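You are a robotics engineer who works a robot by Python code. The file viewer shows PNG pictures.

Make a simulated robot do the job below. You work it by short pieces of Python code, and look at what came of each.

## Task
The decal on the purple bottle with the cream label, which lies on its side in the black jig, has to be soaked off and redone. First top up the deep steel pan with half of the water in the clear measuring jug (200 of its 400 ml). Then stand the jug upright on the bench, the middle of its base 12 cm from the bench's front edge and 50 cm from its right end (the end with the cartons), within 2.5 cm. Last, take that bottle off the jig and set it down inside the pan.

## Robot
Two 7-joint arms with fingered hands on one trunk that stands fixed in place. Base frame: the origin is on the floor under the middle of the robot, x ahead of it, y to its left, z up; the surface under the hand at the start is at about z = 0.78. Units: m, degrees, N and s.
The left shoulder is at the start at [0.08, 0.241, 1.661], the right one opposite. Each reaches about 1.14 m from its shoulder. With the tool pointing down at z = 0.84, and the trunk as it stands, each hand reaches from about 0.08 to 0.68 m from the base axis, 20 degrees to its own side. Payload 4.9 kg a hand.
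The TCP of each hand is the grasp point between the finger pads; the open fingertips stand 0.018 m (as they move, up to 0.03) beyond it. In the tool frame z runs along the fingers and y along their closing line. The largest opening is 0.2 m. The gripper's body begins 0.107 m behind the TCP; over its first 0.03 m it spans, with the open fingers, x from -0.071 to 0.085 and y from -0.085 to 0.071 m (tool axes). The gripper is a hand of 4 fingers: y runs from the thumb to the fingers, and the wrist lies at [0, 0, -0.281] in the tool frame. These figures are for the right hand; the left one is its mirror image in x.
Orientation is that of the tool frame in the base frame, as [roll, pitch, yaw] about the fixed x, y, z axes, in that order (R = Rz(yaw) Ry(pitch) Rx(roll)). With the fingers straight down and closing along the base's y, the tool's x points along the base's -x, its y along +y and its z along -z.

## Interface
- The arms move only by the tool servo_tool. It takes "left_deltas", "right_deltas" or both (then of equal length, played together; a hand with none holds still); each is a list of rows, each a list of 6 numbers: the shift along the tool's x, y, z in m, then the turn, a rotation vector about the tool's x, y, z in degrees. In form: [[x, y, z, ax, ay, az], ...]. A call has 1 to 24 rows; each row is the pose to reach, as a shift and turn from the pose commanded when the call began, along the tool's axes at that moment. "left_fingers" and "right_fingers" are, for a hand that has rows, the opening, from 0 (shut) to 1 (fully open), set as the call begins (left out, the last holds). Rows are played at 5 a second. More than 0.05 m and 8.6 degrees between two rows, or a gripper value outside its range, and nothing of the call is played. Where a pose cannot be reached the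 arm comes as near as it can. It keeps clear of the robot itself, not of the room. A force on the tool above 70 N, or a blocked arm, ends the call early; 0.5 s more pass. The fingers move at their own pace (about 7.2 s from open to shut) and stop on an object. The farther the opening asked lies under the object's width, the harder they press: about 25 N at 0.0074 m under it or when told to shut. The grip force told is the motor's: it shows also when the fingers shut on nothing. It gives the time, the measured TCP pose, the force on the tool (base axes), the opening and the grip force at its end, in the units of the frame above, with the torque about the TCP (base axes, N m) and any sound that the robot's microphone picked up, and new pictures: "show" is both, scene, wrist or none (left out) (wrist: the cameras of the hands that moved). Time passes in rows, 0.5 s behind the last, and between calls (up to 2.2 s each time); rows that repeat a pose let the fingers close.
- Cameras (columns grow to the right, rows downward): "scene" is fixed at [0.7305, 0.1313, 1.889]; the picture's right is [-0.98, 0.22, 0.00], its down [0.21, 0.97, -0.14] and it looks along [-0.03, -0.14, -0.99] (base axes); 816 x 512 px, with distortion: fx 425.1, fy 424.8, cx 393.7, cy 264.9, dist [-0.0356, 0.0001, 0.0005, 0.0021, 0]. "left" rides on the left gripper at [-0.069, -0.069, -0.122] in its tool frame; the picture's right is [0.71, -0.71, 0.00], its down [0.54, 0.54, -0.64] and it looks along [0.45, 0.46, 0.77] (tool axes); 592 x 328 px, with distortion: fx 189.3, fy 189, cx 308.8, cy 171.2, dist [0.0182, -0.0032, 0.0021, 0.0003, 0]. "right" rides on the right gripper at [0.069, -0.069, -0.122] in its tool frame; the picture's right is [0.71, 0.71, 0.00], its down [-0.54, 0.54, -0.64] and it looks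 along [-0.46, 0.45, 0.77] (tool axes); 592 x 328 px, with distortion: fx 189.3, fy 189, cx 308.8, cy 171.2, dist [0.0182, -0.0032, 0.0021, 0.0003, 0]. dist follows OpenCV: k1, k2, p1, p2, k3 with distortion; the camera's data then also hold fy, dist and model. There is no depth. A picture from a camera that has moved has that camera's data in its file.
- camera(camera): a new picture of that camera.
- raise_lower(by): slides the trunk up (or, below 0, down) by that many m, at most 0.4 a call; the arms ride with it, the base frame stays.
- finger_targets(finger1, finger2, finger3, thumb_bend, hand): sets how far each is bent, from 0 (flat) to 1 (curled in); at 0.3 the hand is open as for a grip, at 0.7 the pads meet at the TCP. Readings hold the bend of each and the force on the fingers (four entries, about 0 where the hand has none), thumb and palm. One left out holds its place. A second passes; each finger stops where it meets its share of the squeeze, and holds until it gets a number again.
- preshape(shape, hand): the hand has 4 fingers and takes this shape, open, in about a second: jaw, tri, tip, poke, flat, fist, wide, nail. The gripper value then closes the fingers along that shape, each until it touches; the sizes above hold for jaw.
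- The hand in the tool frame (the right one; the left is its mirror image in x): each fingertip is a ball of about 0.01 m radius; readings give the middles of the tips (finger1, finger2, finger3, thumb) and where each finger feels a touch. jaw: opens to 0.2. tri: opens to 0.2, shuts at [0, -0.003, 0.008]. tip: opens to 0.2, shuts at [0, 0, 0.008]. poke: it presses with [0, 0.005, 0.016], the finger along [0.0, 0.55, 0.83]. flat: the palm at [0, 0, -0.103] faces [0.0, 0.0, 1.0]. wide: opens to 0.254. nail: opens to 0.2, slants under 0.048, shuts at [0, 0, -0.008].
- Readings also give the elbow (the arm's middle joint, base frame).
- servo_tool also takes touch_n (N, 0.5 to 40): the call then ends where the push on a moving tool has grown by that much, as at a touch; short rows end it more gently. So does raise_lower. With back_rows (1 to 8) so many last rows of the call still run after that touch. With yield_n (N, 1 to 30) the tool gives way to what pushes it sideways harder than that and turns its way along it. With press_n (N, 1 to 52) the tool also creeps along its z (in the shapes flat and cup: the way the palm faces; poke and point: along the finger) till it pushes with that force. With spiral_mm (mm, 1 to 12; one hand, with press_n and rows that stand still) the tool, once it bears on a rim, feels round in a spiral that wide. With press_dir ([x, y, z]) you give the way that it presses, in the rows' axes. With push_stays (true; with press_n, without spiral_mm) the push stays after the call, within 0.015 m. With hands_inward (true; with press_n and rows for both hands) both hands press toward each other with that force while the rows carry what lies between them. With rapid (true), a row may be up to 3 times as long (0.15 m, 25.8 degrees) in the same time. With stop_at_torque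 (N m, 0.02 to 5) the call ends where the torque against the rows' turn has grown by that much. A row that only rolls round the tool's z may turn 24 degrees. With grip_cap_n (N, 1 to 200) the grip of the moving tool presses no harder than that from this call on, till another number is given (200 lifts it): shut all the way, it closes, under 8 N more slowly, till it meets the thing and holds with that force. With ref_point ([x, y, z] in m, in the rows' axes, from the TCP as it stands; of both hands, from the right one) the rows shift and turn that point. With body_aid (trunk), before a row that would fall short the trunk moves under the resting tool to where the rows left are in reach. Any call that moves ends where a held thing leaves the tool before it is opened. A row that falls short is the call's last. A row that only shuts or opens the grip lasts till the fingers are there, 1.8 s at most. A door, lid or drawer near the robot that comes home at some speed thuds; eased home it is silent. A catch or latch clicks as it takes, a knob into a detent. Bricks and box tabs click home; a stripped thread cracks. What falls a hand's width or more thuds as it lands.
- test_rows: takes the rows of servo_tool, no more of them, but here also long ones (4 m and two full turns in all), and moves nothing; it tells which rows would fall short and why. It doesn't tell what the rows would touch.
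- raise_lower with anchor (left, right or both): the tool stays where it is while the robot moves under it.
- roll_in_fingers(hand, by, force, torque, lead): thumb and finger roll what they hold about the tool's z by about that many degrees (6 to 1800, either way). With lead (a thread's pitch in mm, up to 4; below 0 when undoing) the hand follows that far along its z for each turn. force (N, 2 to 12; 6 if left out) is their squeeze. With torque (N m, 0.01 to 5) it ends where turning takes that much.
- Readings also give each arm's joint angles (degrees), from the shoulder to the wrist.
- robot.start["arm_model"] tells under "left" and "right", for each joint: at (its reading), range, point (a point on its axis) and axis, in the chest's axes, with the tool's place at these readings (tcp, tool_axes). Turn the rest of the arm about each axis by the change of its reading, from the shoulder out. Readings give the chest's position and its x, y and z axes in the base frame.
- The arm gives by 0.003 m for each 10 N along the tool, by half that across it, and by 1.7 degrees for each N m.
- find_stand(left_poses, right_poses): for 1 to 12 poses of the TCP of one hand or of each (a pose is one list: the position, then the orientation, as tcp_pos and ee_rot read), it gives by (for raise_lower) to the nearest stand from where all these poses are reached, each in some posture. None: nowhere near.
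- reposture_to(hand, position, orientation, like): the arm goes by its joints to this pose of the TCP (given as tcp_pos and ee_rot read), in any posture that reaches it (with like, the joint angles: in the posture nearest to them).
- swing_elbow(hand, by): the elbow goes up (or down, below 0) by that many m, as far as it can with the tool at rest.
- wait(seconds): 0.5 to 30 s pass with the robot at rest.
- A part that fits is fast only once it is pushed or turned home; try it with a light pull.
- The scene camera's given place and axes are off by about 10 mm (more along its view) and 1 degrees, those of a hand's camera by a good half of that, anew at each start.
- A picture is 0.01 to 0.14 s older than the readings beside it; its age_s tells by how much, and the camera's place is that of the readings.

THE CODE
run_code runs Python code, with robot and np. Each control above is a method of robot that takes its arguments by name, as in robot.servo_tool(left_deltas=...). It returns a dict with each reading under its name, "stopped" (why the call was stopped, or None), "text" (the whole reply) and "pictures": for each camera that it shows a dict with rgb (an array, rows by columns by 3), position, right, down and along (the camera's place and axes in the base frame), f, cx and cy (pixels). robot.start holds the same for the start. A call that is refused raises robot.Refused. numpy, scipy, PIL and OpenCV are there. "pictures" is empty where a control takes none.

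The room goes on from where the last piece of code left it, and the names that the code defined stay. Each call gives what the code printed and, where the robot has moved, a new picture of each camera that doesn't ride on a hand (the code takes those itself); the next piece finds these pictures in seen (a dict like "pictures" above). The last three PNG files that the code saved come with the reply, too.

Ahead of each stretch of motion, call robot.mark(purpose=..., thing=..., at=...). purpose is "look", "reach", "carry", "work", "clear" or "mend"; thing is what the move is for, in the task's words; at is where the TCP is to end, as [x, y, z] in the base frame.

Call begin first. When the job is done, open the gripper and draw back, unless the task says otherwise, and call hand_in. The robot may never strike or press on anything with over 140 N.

Request:
begin()

```text
The code runs in /workdir/runs/start0.
time_s: 0.0
left_tcp_pos: [0.6329, 0.2666, 1.093]
left_ee_rot: [180.0, -0.1, -179.9]
left_contact_force: [-0.1, -0.3, 0.7]
left_wrist_torque: [0.0, -0.03, -0.01]
left_width: 0.2003
left_grasp_force: 0.0
left_shape: jaw
left_bend: [0.3, 0.3, 0.3, 0.3]
left_finger forces: [0.0, 0.0, 0.1, 0.1, 0.1, 0.0]
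left_fingertips: [[-0.1104, 0.0004, 0.008], [-0.0005, 0.1104, 0.0077], [0.1102, -0.0002, 0.0086], [0.0002, -0.1097, 0.0075]]
left_joint angles: [0.7, 15.1, 2.4, 99.8, -0.7, -114.7, 86.7]
left_elbow: [0.234, 0.2457, 1.2408]
right_tcp_pos: [0.6605, -0.3109, 1.075]
right_ee_rot: [180.0, -0.1, -180.0]
right_contact_force: [-0.4, -0.2, 0.8]
right_wrist_torque: [0.02, 0.0, -0.01]
right_width: 0.1997
right_grasp_force: 0.0
right_shape: jaw
right_bend: [0.3, 0.3, 0.3, 0.3]
right_finger forces: [0.0, 0.0, 0.0, 0.0, 0.0, 0.1]
right_fingertips: [[0.1087, -0.0006, 0.0081], [-0.0001, 0.1089, 0.0077], [-0.1091, 0.0005, 0.0077], [-0.0001, -0.1099, 0.0085]]
right_joint angles: [31.3, 20.6, -31.7, 92.8, 11.3, -110.0, -87.4]
right_elbow: [0.2548, -0.3199, 1.2534]
trunk travel left (down, up): [-0.679, 0.161]
chest position: [0.0081, -0.0011, 1.661]
chest axes: [[1.0, -0.0002, -0.004], [0.0002, 1.0, 0.0003], [0.004, -0.0003, 1.0]]
at 0 s; pictures: scene
```

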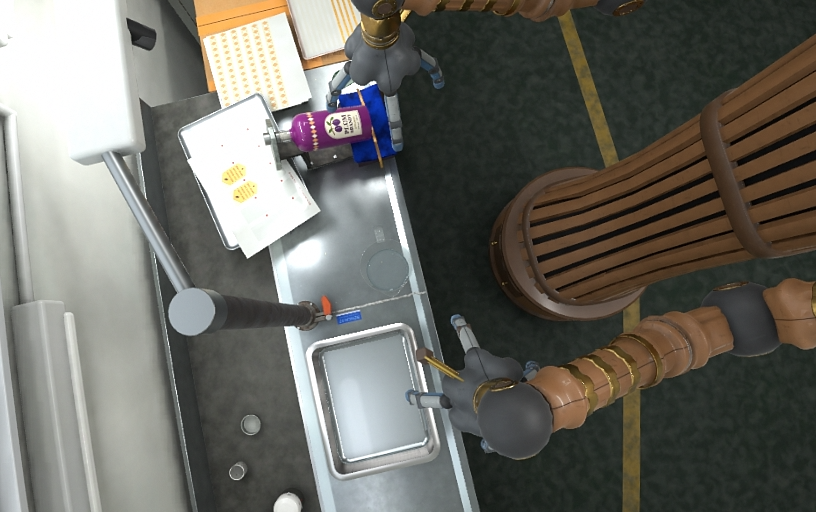

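```python
from PIL import Image
import cv2, json
print(robot.start.keys())
print(robot.start['arm_model'])
print(robot.start['text'])
P={}
for c in ['scene','left','right']:
    r=robot.camera(camera=c)
    p=r['pictures'][c]; P[c]=p
    print(c,{k:v for k,v in p.items() if k!='rgb'})
    im=Image.fromarray(p['rgb']); im.resize((im.width*2,im.height*2),Image.LANCZOS).save(c+'0.png')
```

```text
dict_keys(['stopped', 'text', 'time_s', 'left_tcp_pos', 'left_ee_rot', 'left_contact_force', 'left_wrist_torque', 'left_width', 'left_grasp_force', 'left_shape', 'left_bend', 'left_finger forces', 'left_fingertips', 'left_joint angles', 'left_elbow', 'right_tcp_pos', 'right_ee_rot', 'right_contact_force', 'right_wrist_torque', 'right_width', 'right_grasp_force', 'right_shape', 'right_bend', 'right_finger forces', 'right_fingertips', 'right_joint angles', 'right_elbow', 'trunk travel left (down, up)', 'chest position', 'chest axes', 'pictures', 'arm_model'])
{'left': {'at': [0.69, 15.08, 2.43, 99.85, -0.68, -114.75, 86.66], 'range': [[-107.0, 107.0], [-66.0, 124.0], [-147.0, 147.0], [2.0, 147.0], [-164.0, 164.0], [-115.0, 115.0], [-172.0, 172.0]], 'point': [[0.0729, 0.2415, 0.1107], [0.0734, 0.2415, 0.0004], [0.1088, 0.2419, -0.129], [0.2313, 0.245, -0.42], [0.3683, 0.2525, -0.4014], [0.622, 0.2673, -0.2821], [0.6225, 0.2673, -0.3521]], 'axis': [[-0.004, 0.0003, 1.0], [0.0121, -0.9999, 0.0004], [-0.2641, -0.0028, 0.9645], [0.053, -0.9985, 0.0116], [-0.9037, -0.0529, -0.4249], [0.0581, -0.9983, 0.0008], [-0.0069, 0.0004, 1.0]], 'slides': [False, False, False, False, False, False, False], 'tcp': [0.6239, 0.2672, -0.5628], 'tool_axes': [[-1.0, 0.0002, -0.0069], [0.0002, 1.0, -0.0004], [0.0069, -0.0004, -1.0]]}, 'right': {'at': [31.33, 20.58, -31.68, 92.76, 11.32, -109.95, -87.36], 'range':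 [[-107.0, 107.0], [-66.0, 124.0], [-147.0, 147.0], [2.0, 147.0], [-164.0, 164.0], [-115.0, 115.0], [-172.0, 172.0]], 'point': [[0.0729, -0.2404, 0.1108], [0.0734, -0.2404, 0.0005], [0.1142, -0.265, -0.1249], [0.2487, -0.3208, -0.405], [0.3869, -0.3226, -0.3972], [0.6499, -0.3105, -0.2996], [0.6503, -0.3105, -0.3696]], 'axis': [[0.004, -0.0003, -1.0], [-0.52, -0.8542, -0.0018], [0.304, -0.1831, -0.9349], [-0.0232, -0.9825, 0.1849], [0.9366, 0.0433, 0.3477], [0.0459, -0.9989, 0.0008], [0.0069, -0.0004, -1.0]], 'slides': [False, False, False, False, False, False, False], 'tcp': [0.6518, -0.3106, -0.5803], 'tool_axes': [[-1.0, 0.0002, -0.0069], [0.0002, 1.0, -0.0004], [0.0069, -0.0004, -1.0]]}}
time_s: 0.0
left_tcp_pos: [0.6329, 0.2666, 1.093]
left_ee_rot: [180.0, -0.1, -179.9]
left_contact_force: [-0.1, -0.3, 0.7]
left_wrist_torque: [0.0, -0.03, -0.01]
left_width: 0.2003
left_grasp_force: 0.0
left_shape: jaw
left_bend: [0.3, 0.3, 0.3, 0.3]
left_finger forces: [0.0, 0.0, 0.1, 0.1, 0.1, 0.0]
left_fingertips: [[-0.1104, 0.0004, 0.008], [-0.0005, 0.1104, 0.0077], [0.1102, -0.0002, 0.0086], [0.0002, -0.1097, 0.0075]]
left_joint angles: [0.7, 15.1, 2.4, 99.8, -0.7, -114.7, 86.7]
left_elbow: [0.234, 0.2457, 1.2408]
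right_tcp_pos: [0.6605, -0.3109, 1.075]
right_ee_rot: [180.0, -0.1, -180.0]
right_contact_force: [-0.4, -0.2, 0.8]
right_wrist_torque: [0.02, 0.0, -0.01]
right_width: 0.1997
right_grasp_force: 0.0
right_shape: jaw
right_bend: [0.3, 0.3, 0.3, 0.3]
right_finger forces: [0.0, 0.0, 0.0, 0.0, 0.0, 0.1]
right_fingertips: [[0.1087, -0.0006, 0.0081], [-0.0001, 0.1089, 0.0077], [-0.1091, 0.0005, 0.0077], [-0.0001, -0.1099, 0.0085]]
right_joint angles: [31.3, 20.6, -31.7, 92.8, 11.3, -110.0, -87.4]
right_elbow: [0.2548, -0.3199, 1.2534]
trunk travel left (down, up): [-0.679, 0.161]
chest position: [0.0081, -0.0011, 1.661]
chest axes: [[1.0, -0.0002, -0.004], [0.0002, 1.0, 0.0003], [0.004, -0.0003, 1.0]]
scene {'position': array([0.7305, 0.1313, 1.889 ]), 'right': array([-0.9762,  0.217 ,  0.    ]), 'down': array([ 0.2149,  0.9665, -0.1404]), 'along': array([-0.0305, -0.1371, -0.9901]), 'f': 425.1, 'cx': 393.7, 'cy': 264.9, 'fy': 424.8, 'dist': array([-0.0356,  0.0001,  0.0005,  0.0021,  0.    ]), 'model': 'radial', 'age_s': 0.022}
left {'position': array([0.7032, 0.1981, 1.2156]), 'right': array([-0.7088, -0.7054,  0.    ]), 'down': array([-0.5393,  0.5417,  0.6448]), 'along': array([-0.4548,  0.457 , -0.7644]), 'f': 189.3, 'cx': 308.8, 'cy': 171.2, 'fy': 189.0, 'dist': array([ 0.0182, -0.0032,  0.0021,  0.0003,  0.    ]), 'model': 'radial', 'age_s': 0.05}
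right {'position': array([ 0.592 , -0.3799,  1.1973]), 'right': array([-0.7074,  0.7068,  0.0009]), 'down': array([0.5423, 0.5419, 0.6421]), 'along': array([ 0.4533,  0.4547, -0.7667]), 'f': 189.3, 'cx': 308.8, 'cy': 171.2, 'fy': 189.0, 'dist': array([ 0.0182, -0.0032,  0.0021,  0.0003,  0.    ]), 'model': 'radial', 'age_s': 0.048}
at 0 s; pictures: scene0.png, left0.png, right0.png
```

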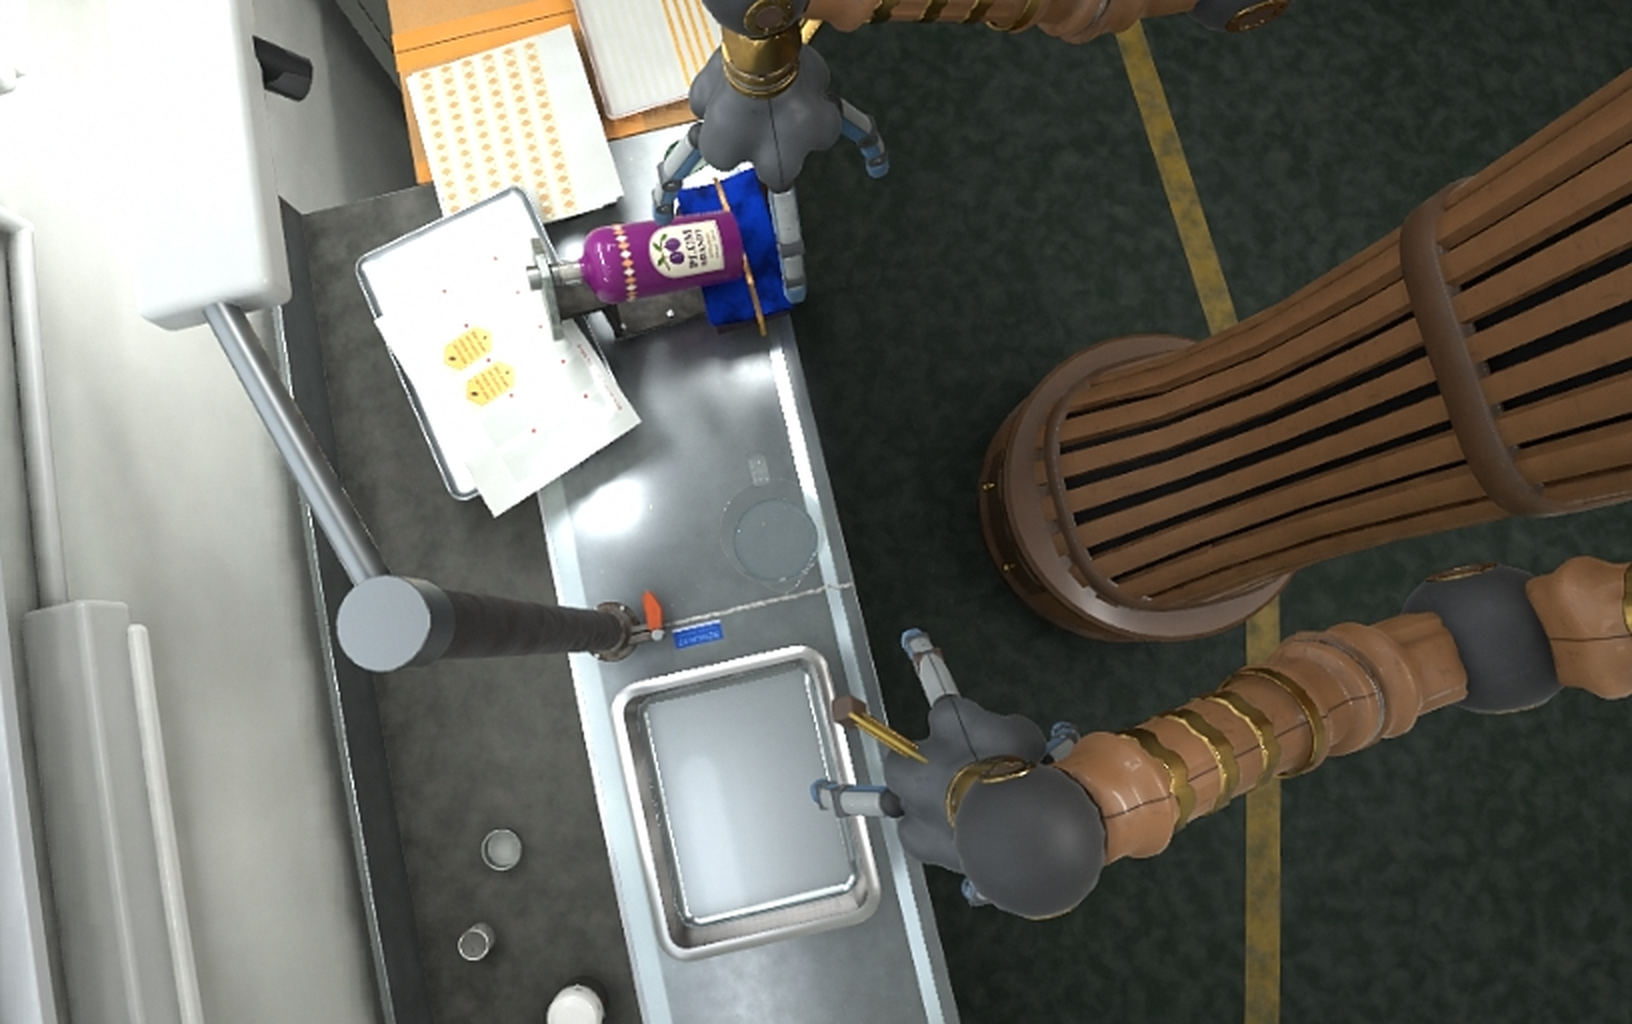

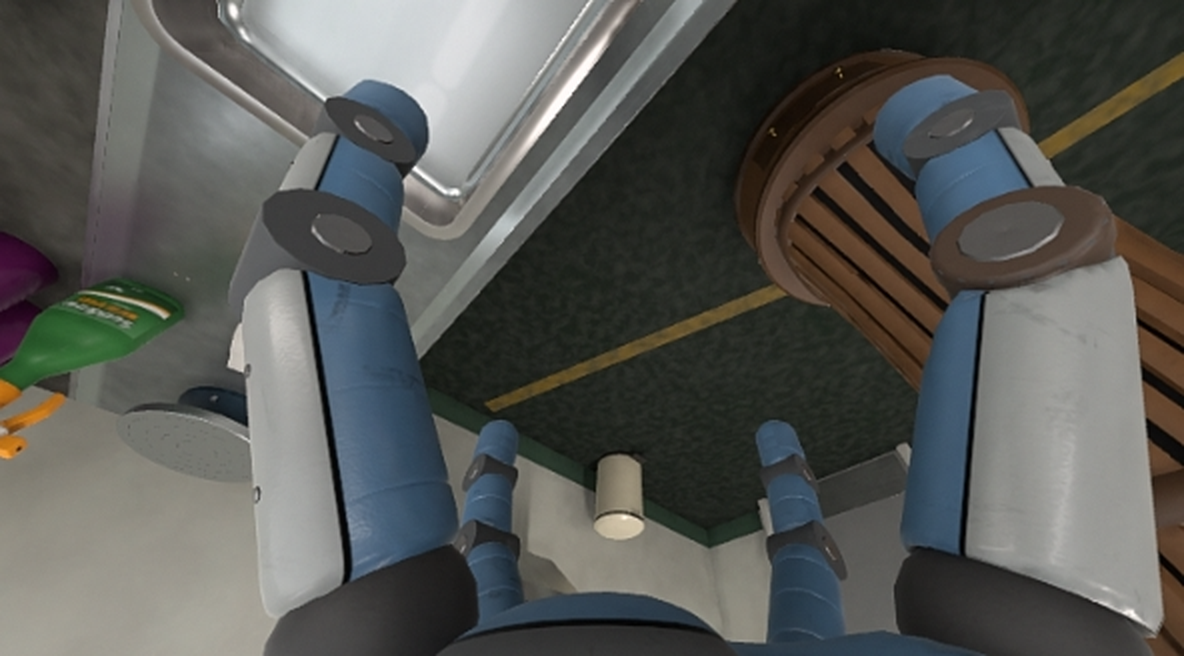

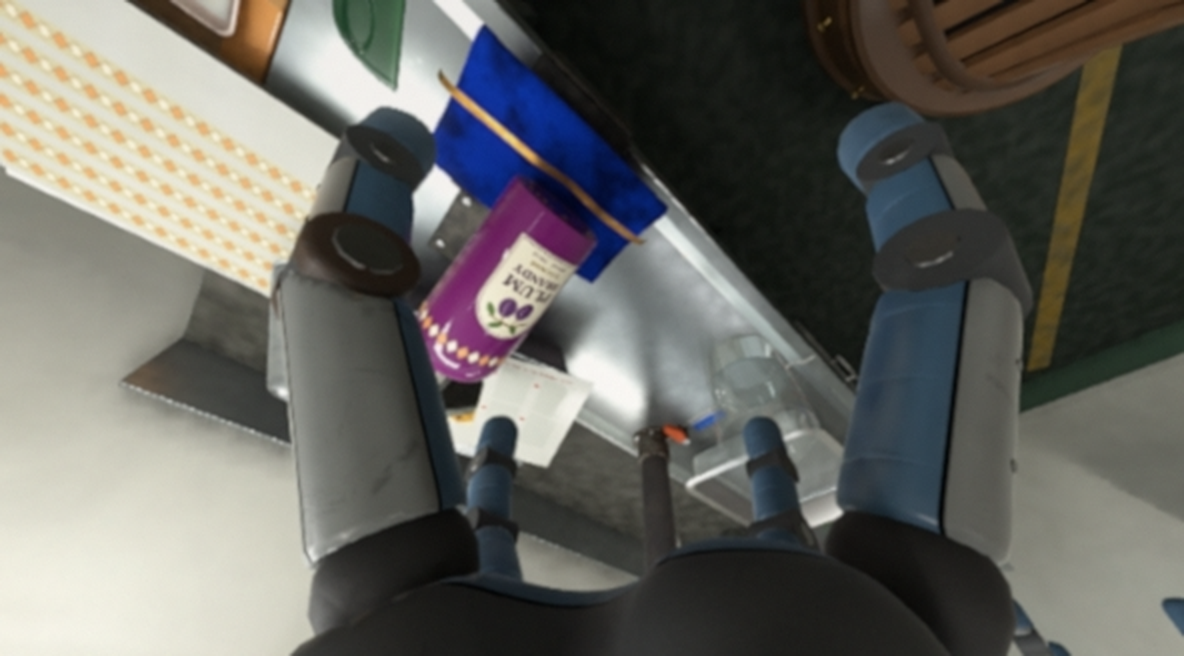

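```python
from scipy.spatial.transform import Rotation as Rot
def Kd(p):
    return np.array([[p['f'],0,p['cx']],[0,p.get('fy',p['f']),p['cy']],[0,0,1.]]), np.array(p.get('dist',np.zeros(5)),float)
def Rc(p):
    R=np.array([p['right'],p['down'],p['along']]).T
    u,s,vt=np.linalg.svd(R); return u@vt
def ray(p,u,v):
    K,d=Kd(p); x=cv2.undistortPoints(np.array([[[u,v]]],float),K,d)[0,0]
    r=Rc(p)@np.array([x[0],x[1],1]); return r/np.linalg.norm(r)
def onz(p,u,v,z):
    r=ray(p,u,v); o=np.array(p['position']); return o+r*(z-o[2])/r[2]
def proj(p,X):
    X=np.atleast_2d(np.array(X,float)); K,d=Kd(p)
    Xc=(X-np.array(p['position']))@Rc(p)
    return cv2.projectPoints(Xc,np.zeros(3),np.zeros(3),K,d)[0][:,0]
def tri(obs):
    A=np.zeros((3,3));b=np.zeros(3)
    for p,u,v in obs:
        r=ray(p,u,v);M=np.eye(3)-np.outer(r,r);A+=M;b+=M@np.array(p['position'])
    X=np.linalg.solve(A,b)
    return X,[np.round(proj(p,X)[0]-[u,v],1) for p,u,v in obs]
def crop(p,x0,y0,x1,y1,s,name,gain=None,grid=10,pts=None):
    img=p['rgb'] if isinstance(p,dict) else p
    a=img[y0:y1,x0:x1].astype(np.float32)
    if gain:
        lo,hi=np.percentile(a,[gain,100-gain]); a=(a-lo)/(hi-lo)*255
    a=cv2.resize(a,None,fx=s,fy=s,interpolation=cv2.INTER_CUBIC).clip(0,255).astype(np.uint8).copy()
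    if grid:
        for x in range((x0//grid+1)*grid,x1,grid):
            X=int((x-x0+.5)*s); cv2.line(a,(X,0),(X,8),(255,255,0),1); cv2.putText(a,str(x),(X-12,20),0,0.38,(255,60,60),1)
        for y in range((y0//grid+1)*grid,y1,grid):
            Y=int((y-y0+.5)*s); cv2.line(a,(0,Y),(8,Y),(255,255,0),1); cv2.putText(a,str(y),(10,Y+4),0,0.38,(255,60,60),1)
    if pts is not None:
        for u,v in pts:
            if abs(u)<5000 and abs(v)<5000: cv2.circle(a,(int((u-x0+.5)*s),int((v-y0+.5)*s)),1,(255,0,0),-1)
    Image.fromarray(a).save(name)
def avg(c,n=8):
    ps=[robot.camera(camera=c)['pictures'][c] for i in range(n)]
    p=dict(ps[-1]); p['rgb']=np.mean([q['rgb'].astype(np.float32) for q in ps],0); return p
S0=avg('scene');R0=avg('right');L0=avg('left')
crop(S0,340,210,440,320,9,'a.png',gain=1)
crop(R0,330,150,440,270,8,'b.png',gain=1)
crop(S0,250,50,420,190,7,'c.png')
```

```text
at 0 s; pictures: a.png, b.png, c.png
```

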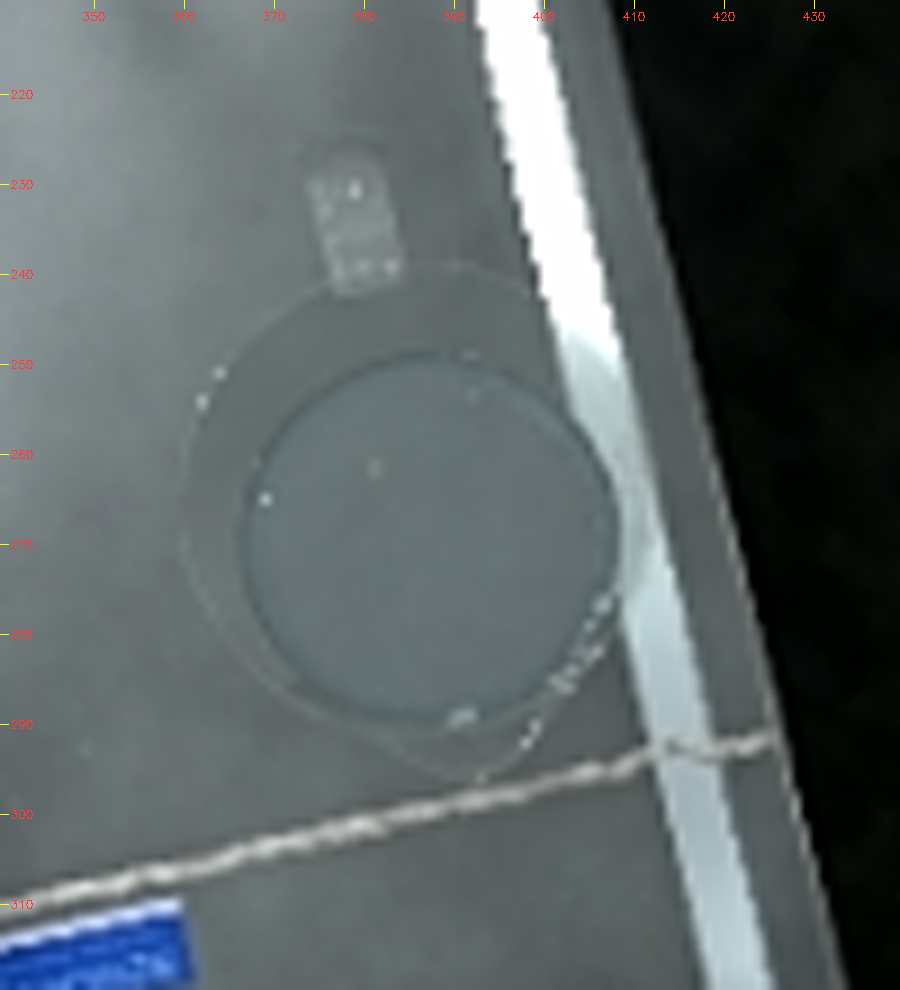

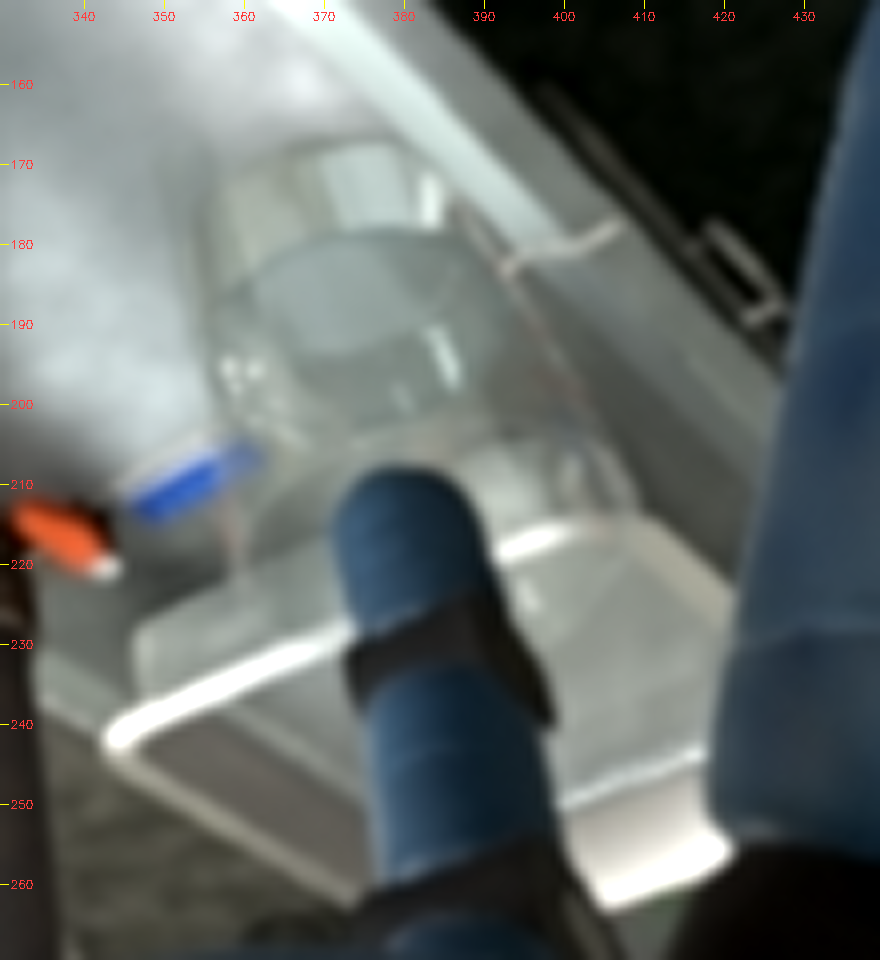

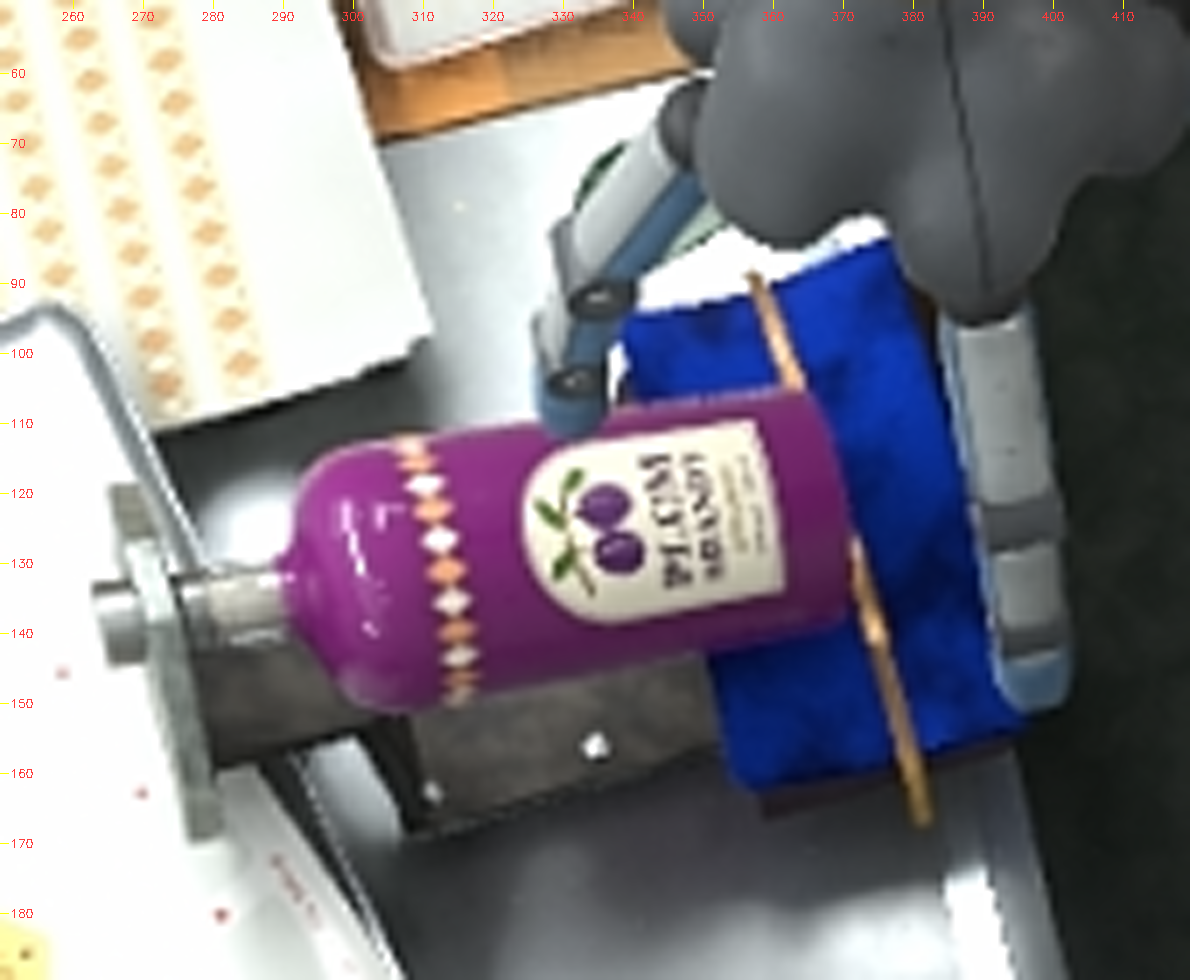

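```python
crop(R0,120,0,350,130,6,'a.png')
crop(R0,190,80,350,240,7,'b.png')
crop(S0,280,280,490,512,5,'c.png')
```

```text
at 0 s; pictures: a.png, b.png, c.png
```

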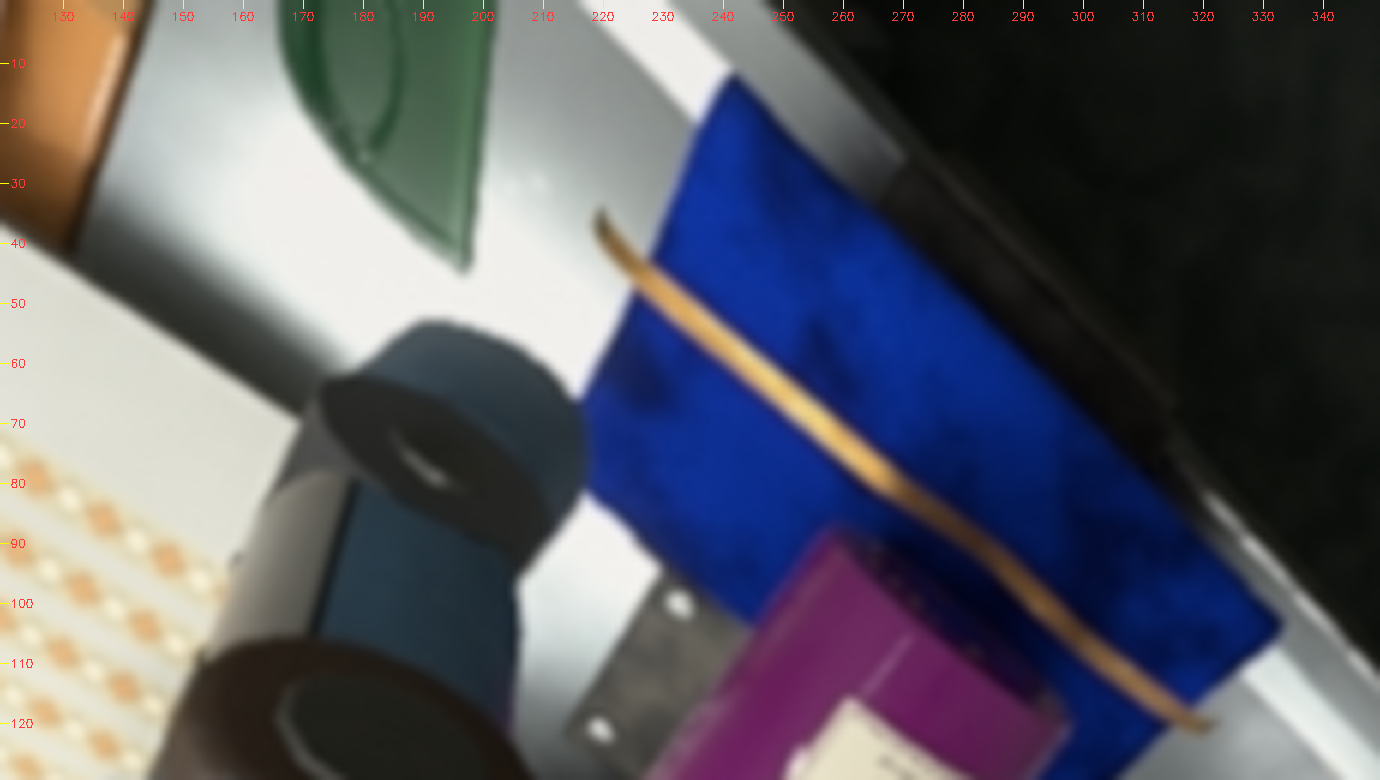

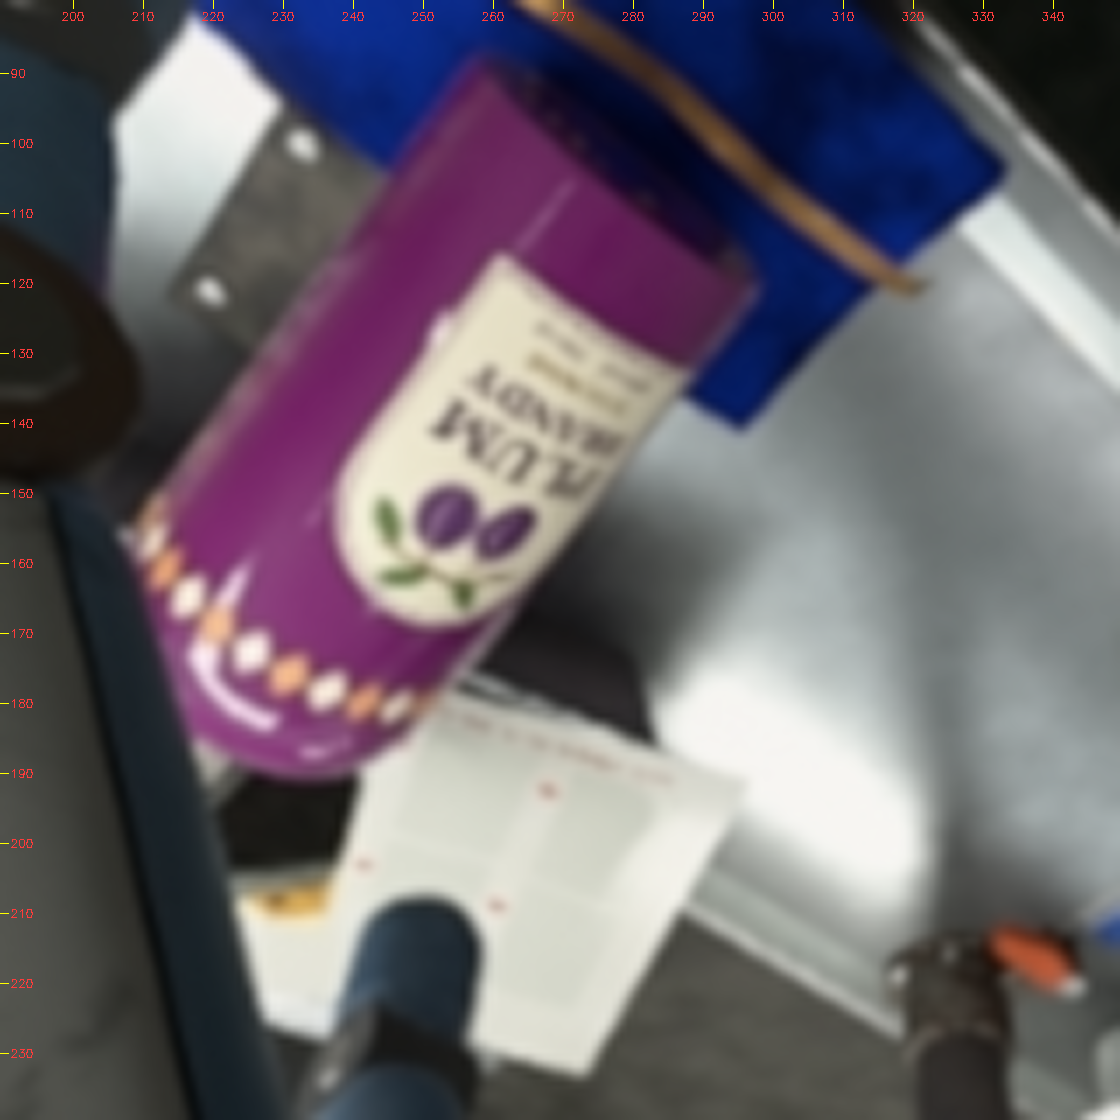

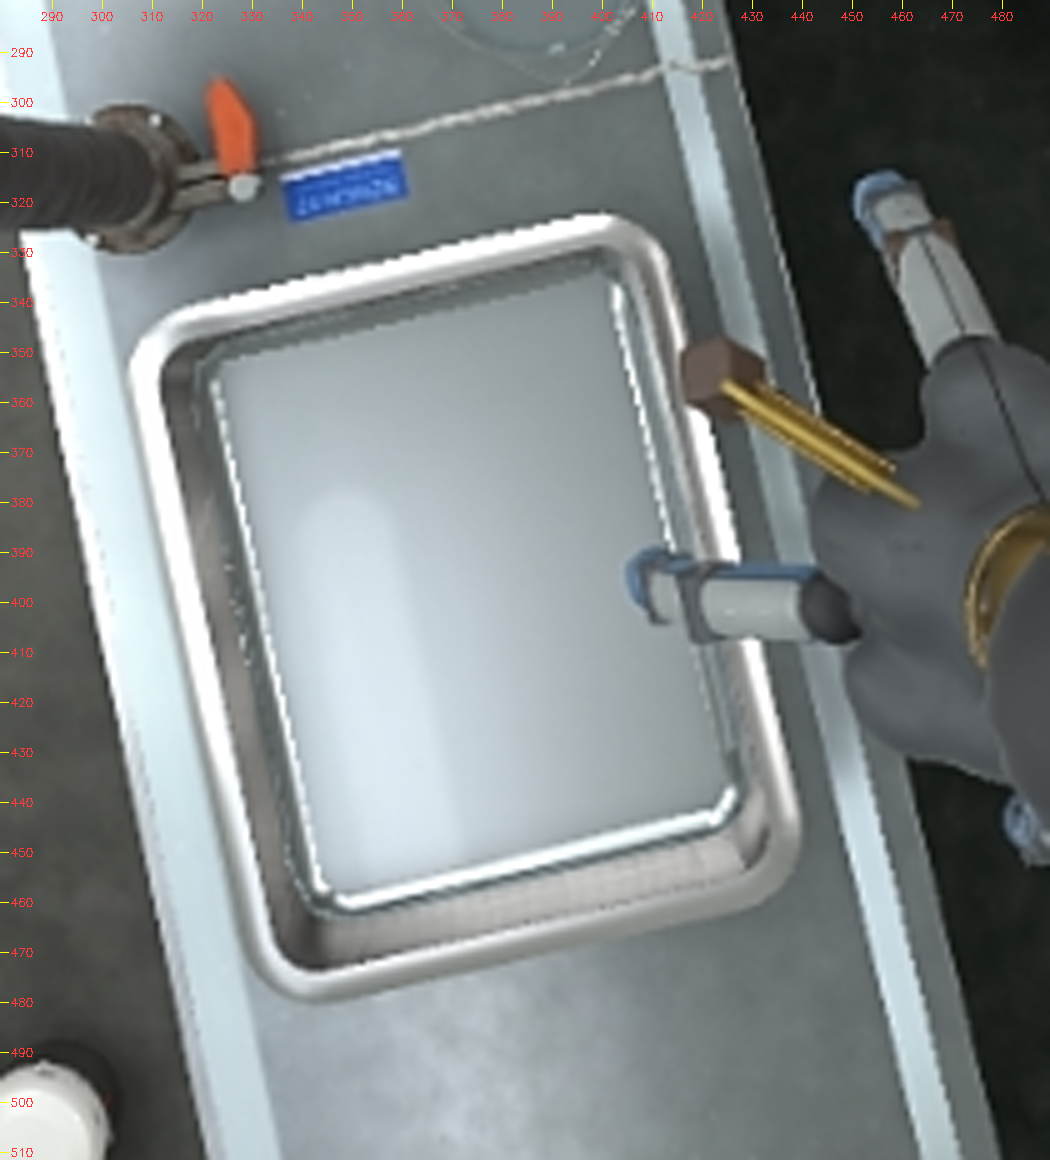

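```python
def RT(r,h): return Rot.from_euler('xyz',r[h+'_ee_rot'],degrees=True).as_matrix(), np.array(r[h+'_tcp_pos'])
def tips(r,h):
    R,t=RT(r,h); return np.array(r[h+'_fingertips'])@R.T+t
st=robot.start
for h,c in (('left',L0),('right',R0)):
    print(h,tips(st,h).round(3)); print(proj(S0,tips(st,h)).round(1)); print(proj(c,tips(st,h)).round(1))
print('leftcam',proj(S0,L0['position']))
M={'seam_edge':((425.5,291.7),(407,177.5)),
'seam_in':((413,292.5),(393,182.5)),
'paper_c1':((319.5,210.5),(296,191.5)),
'paper_c2':((247.5,258),(273.5,233.5)),
'cloth_c':((396.5,153),(333.3,103.7)),
'cloth_c2':((354.5,162),(295.5,141)),
'label_c1':((357.5,109.7),(261,115.7)),
'label_c2':((361.7,134),(288,132.5)),
'plum1':((335.8,121.5),(253.3,153.3)),
'plum2':((338,128.3),(261.8,155.8)),
'knob':((328.3,317),(343,220.5)),
'band_end':((381,167),(321,120.5)),
'band_end2':((357.3,88.8),(219.7,36)),
'reddot':((281.3,180.3),(267.7,192.5)),
}
for k,(a,b) in M.items():
    X,e=tri([(S0,*a),(R0,*b)]); print(k,X.round(4),e)
crop(S0,170,80,330,270,6,'a.png')
crop(L0,0,0,380,240,4,'b.png',grid=20,pts=proj(L0,tips(st,'left')))
crop(S0,310,20,560,460,3,'c.png',grid=20,pts=np.vstack([proj(S0,tips(st,'left')),proj(S0,tips(st,'right'))]))
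```

```text
left [[0.743 0.267 1.085]
 [0.633 0.377 1.085]
 [0.523 0.266 1.085]
 [0.633 0.157 1.086]]
[[403.1 399.5]
 [475.8 446.6]
 [519.2 372.1]
 [447.6 327.2]]
[[178.7  56.1]
 [240.5 216.4]
 [380.  215.6]
 [443.   55.7]]
right [[ 0.552 -0.312  1.067]
 [ 0.661 -0.202  1.067]
 [ 0.77  -0.31   1.067]
 [ 0.661 -0.421  1.066]]
[[431.5  96.5]
 [391.7 155.8]
 [329.  118.4]
 [369.6  60.6]]
[[439.   55.7]
 [378.1 216.2]
 [240.1 216.4]
 [177.4  54.8]]
leftcam [[420.2730477  363.63830181]]
seam_edge [0.6405 0.0648 0.8034] [array([-3.1,  0.1]), array([ 3., -1.])]
seam_in [0.675  0.0584 0.8011] [array([-4.3, -0.1]), array([ 4. , -1.3])]
paper_c1 [ 0.8439 -0.1747  0.8874] [array([1.3, 0.6]), array([-1.4,  0.5])]
paper_c2 [ 1.0352 -0.0964  0.8802] [array([2.6, 1.6]), array([-2.3,  0.8])]
cloth_c [ 0.6377 -0.2745  0.9034] [array([-1.7, -0.2]), array([ 2.5, -1.2])]
cloth_c2 [ 0.7364 -0.2724  0.9008] [array([1. , 0.4]), array([-1.3,  0.4])]
label_c1 [ 0.7019 -0.3568  0.985 ] [array([2.1, 1.3]), array([-4.5,  1.1])]
label_c2 [ 0.7056 -0.311   0.9602] [array([1.2, 0.5]), array([-2. ,  0.6])]
plum1 [ 0.7538 -0.335   0.9883] [array([3.1, 2.2]), array([-6.3,  1.5])]
plum2 [ 0.7528 -0.322   0.9819] [array([2.8, 1.9]), array([-5.3,  1.3])]
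knob [0.8863 0.0762 0.819 ] [array([-0.1, -0. ]), array([ 0.1, -0. ])]
band_end [ 0.6792 -0.2577  0.8765] [array([-1. , -0.2]), array([ 1.3, -0.6])]
band_end2 [ 0.6883 -0.4445  0.9198] [array([2.5, 1.9]), array([-6.7,  0.4])]
reddot [ 0.8973 -0.2421  0.9116] [array([10.7,  6.3]), array([-12.6,   4.3])]
at 0 s; pictures: a.png, b.png, c.png
```

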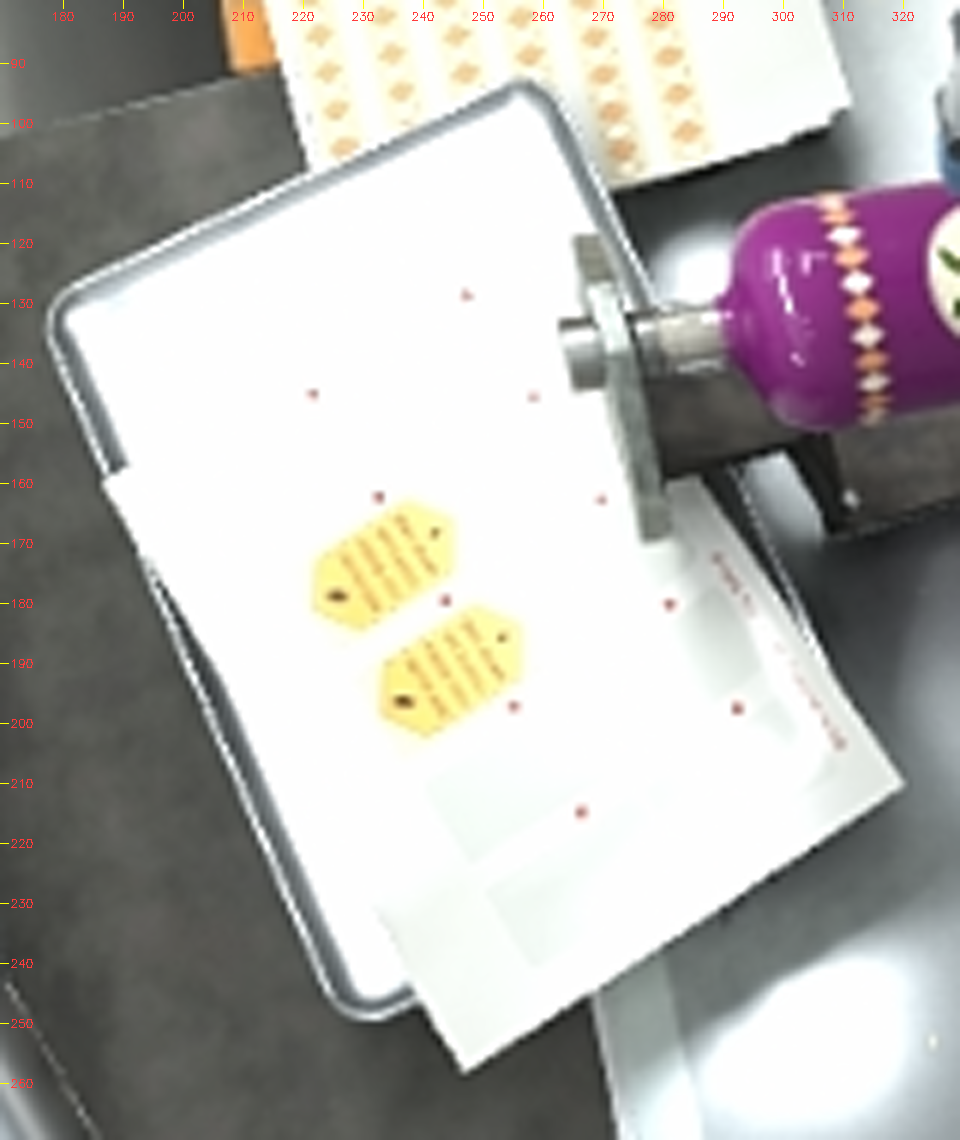

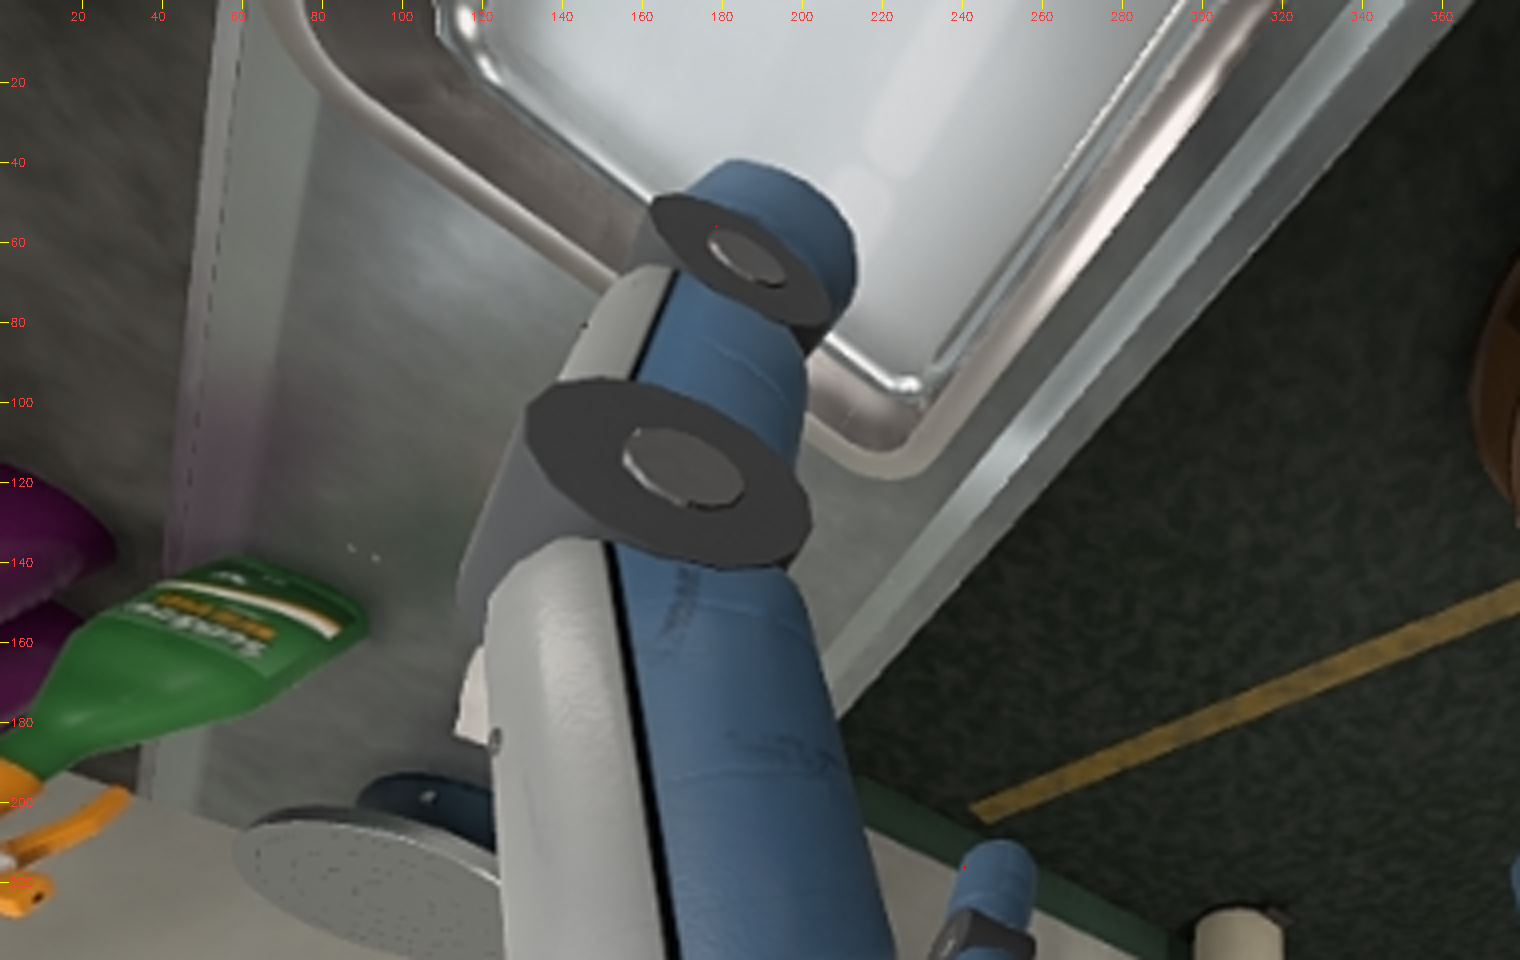

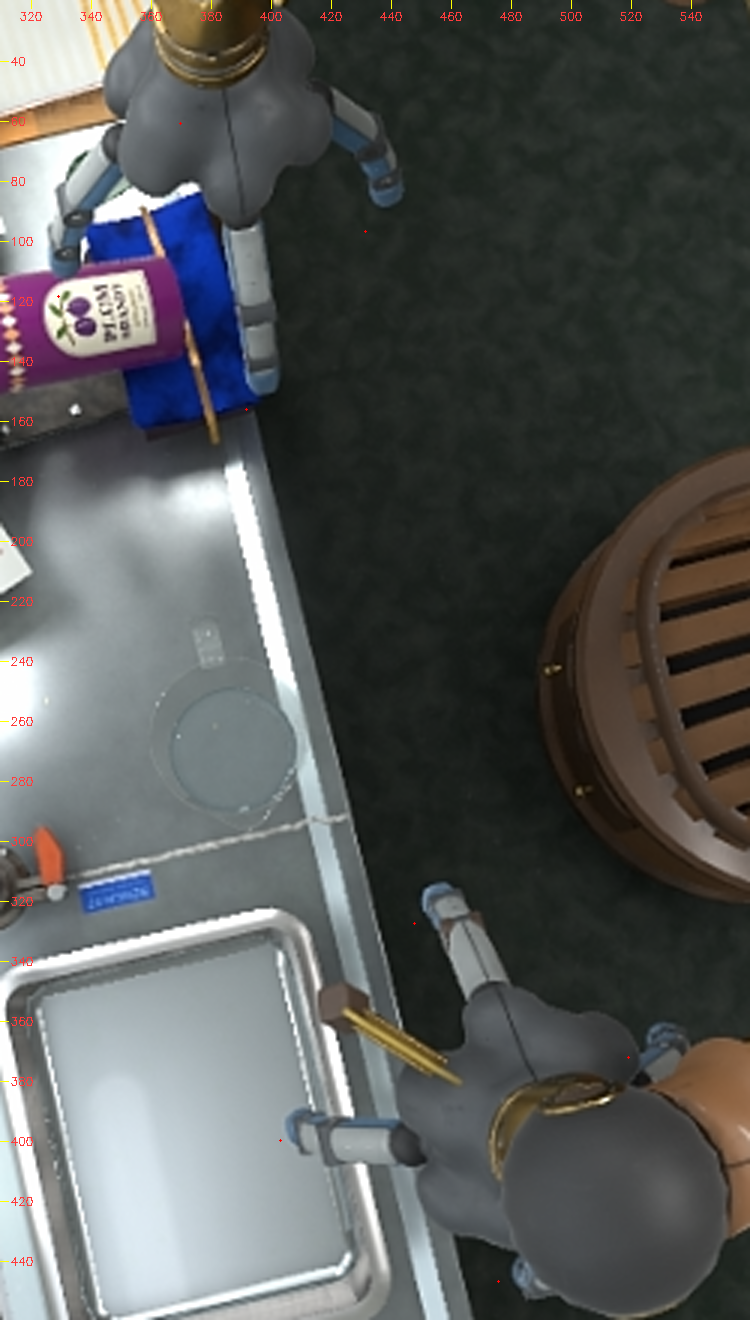

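```python
def tiles(lst,name,half=20,s=9,ncol=4,gain=None):
    ims=[]
    for p,u,v in lst:
        x0=int(max(0,u-half));y0=int(max(0,v-half))
        x0=min(x0,p['rgb'].shape[1]-2*half);y0=min(y0,p['rgb'].shape[0]-2*half)
        crop(p,x0,y0,x0+2*half,y0+2*half,s,'/tmp/t.bmp',gain=gain,grid=5 if s>=7 else 10)
        ims.append(np.array(Image.open('/tmp/t.bmp')))
    while len(ims)%ncol: ims.append(np.zeros_like(ims[0]))
    Image.fromarray(np.vstack([np.hstack(ims[i:i+ncol]) for i in range(0,len(ims),ncol)])).save(name)
tiles([(S0,410,396),(S0,486,446),(S0,531,367),(S0,456,320),(S0,438,82),(S0,397,145),(S0,331,106),(S0,424,356)],'a.png',gain=0.5)
tiles([(R0,195,80),(R0,445,78),(L0,188,66),(L0,465,64)],'b.png',half=40,s=7,ncol=2,gain=0.5)
tiles([(R0,250,220),(R0,380,220),(L0,249,220),(L0,387,220)],'c.png',gain=0.5)
```

```text
at 0 s; pictures: a.png, b.png, c.png
```

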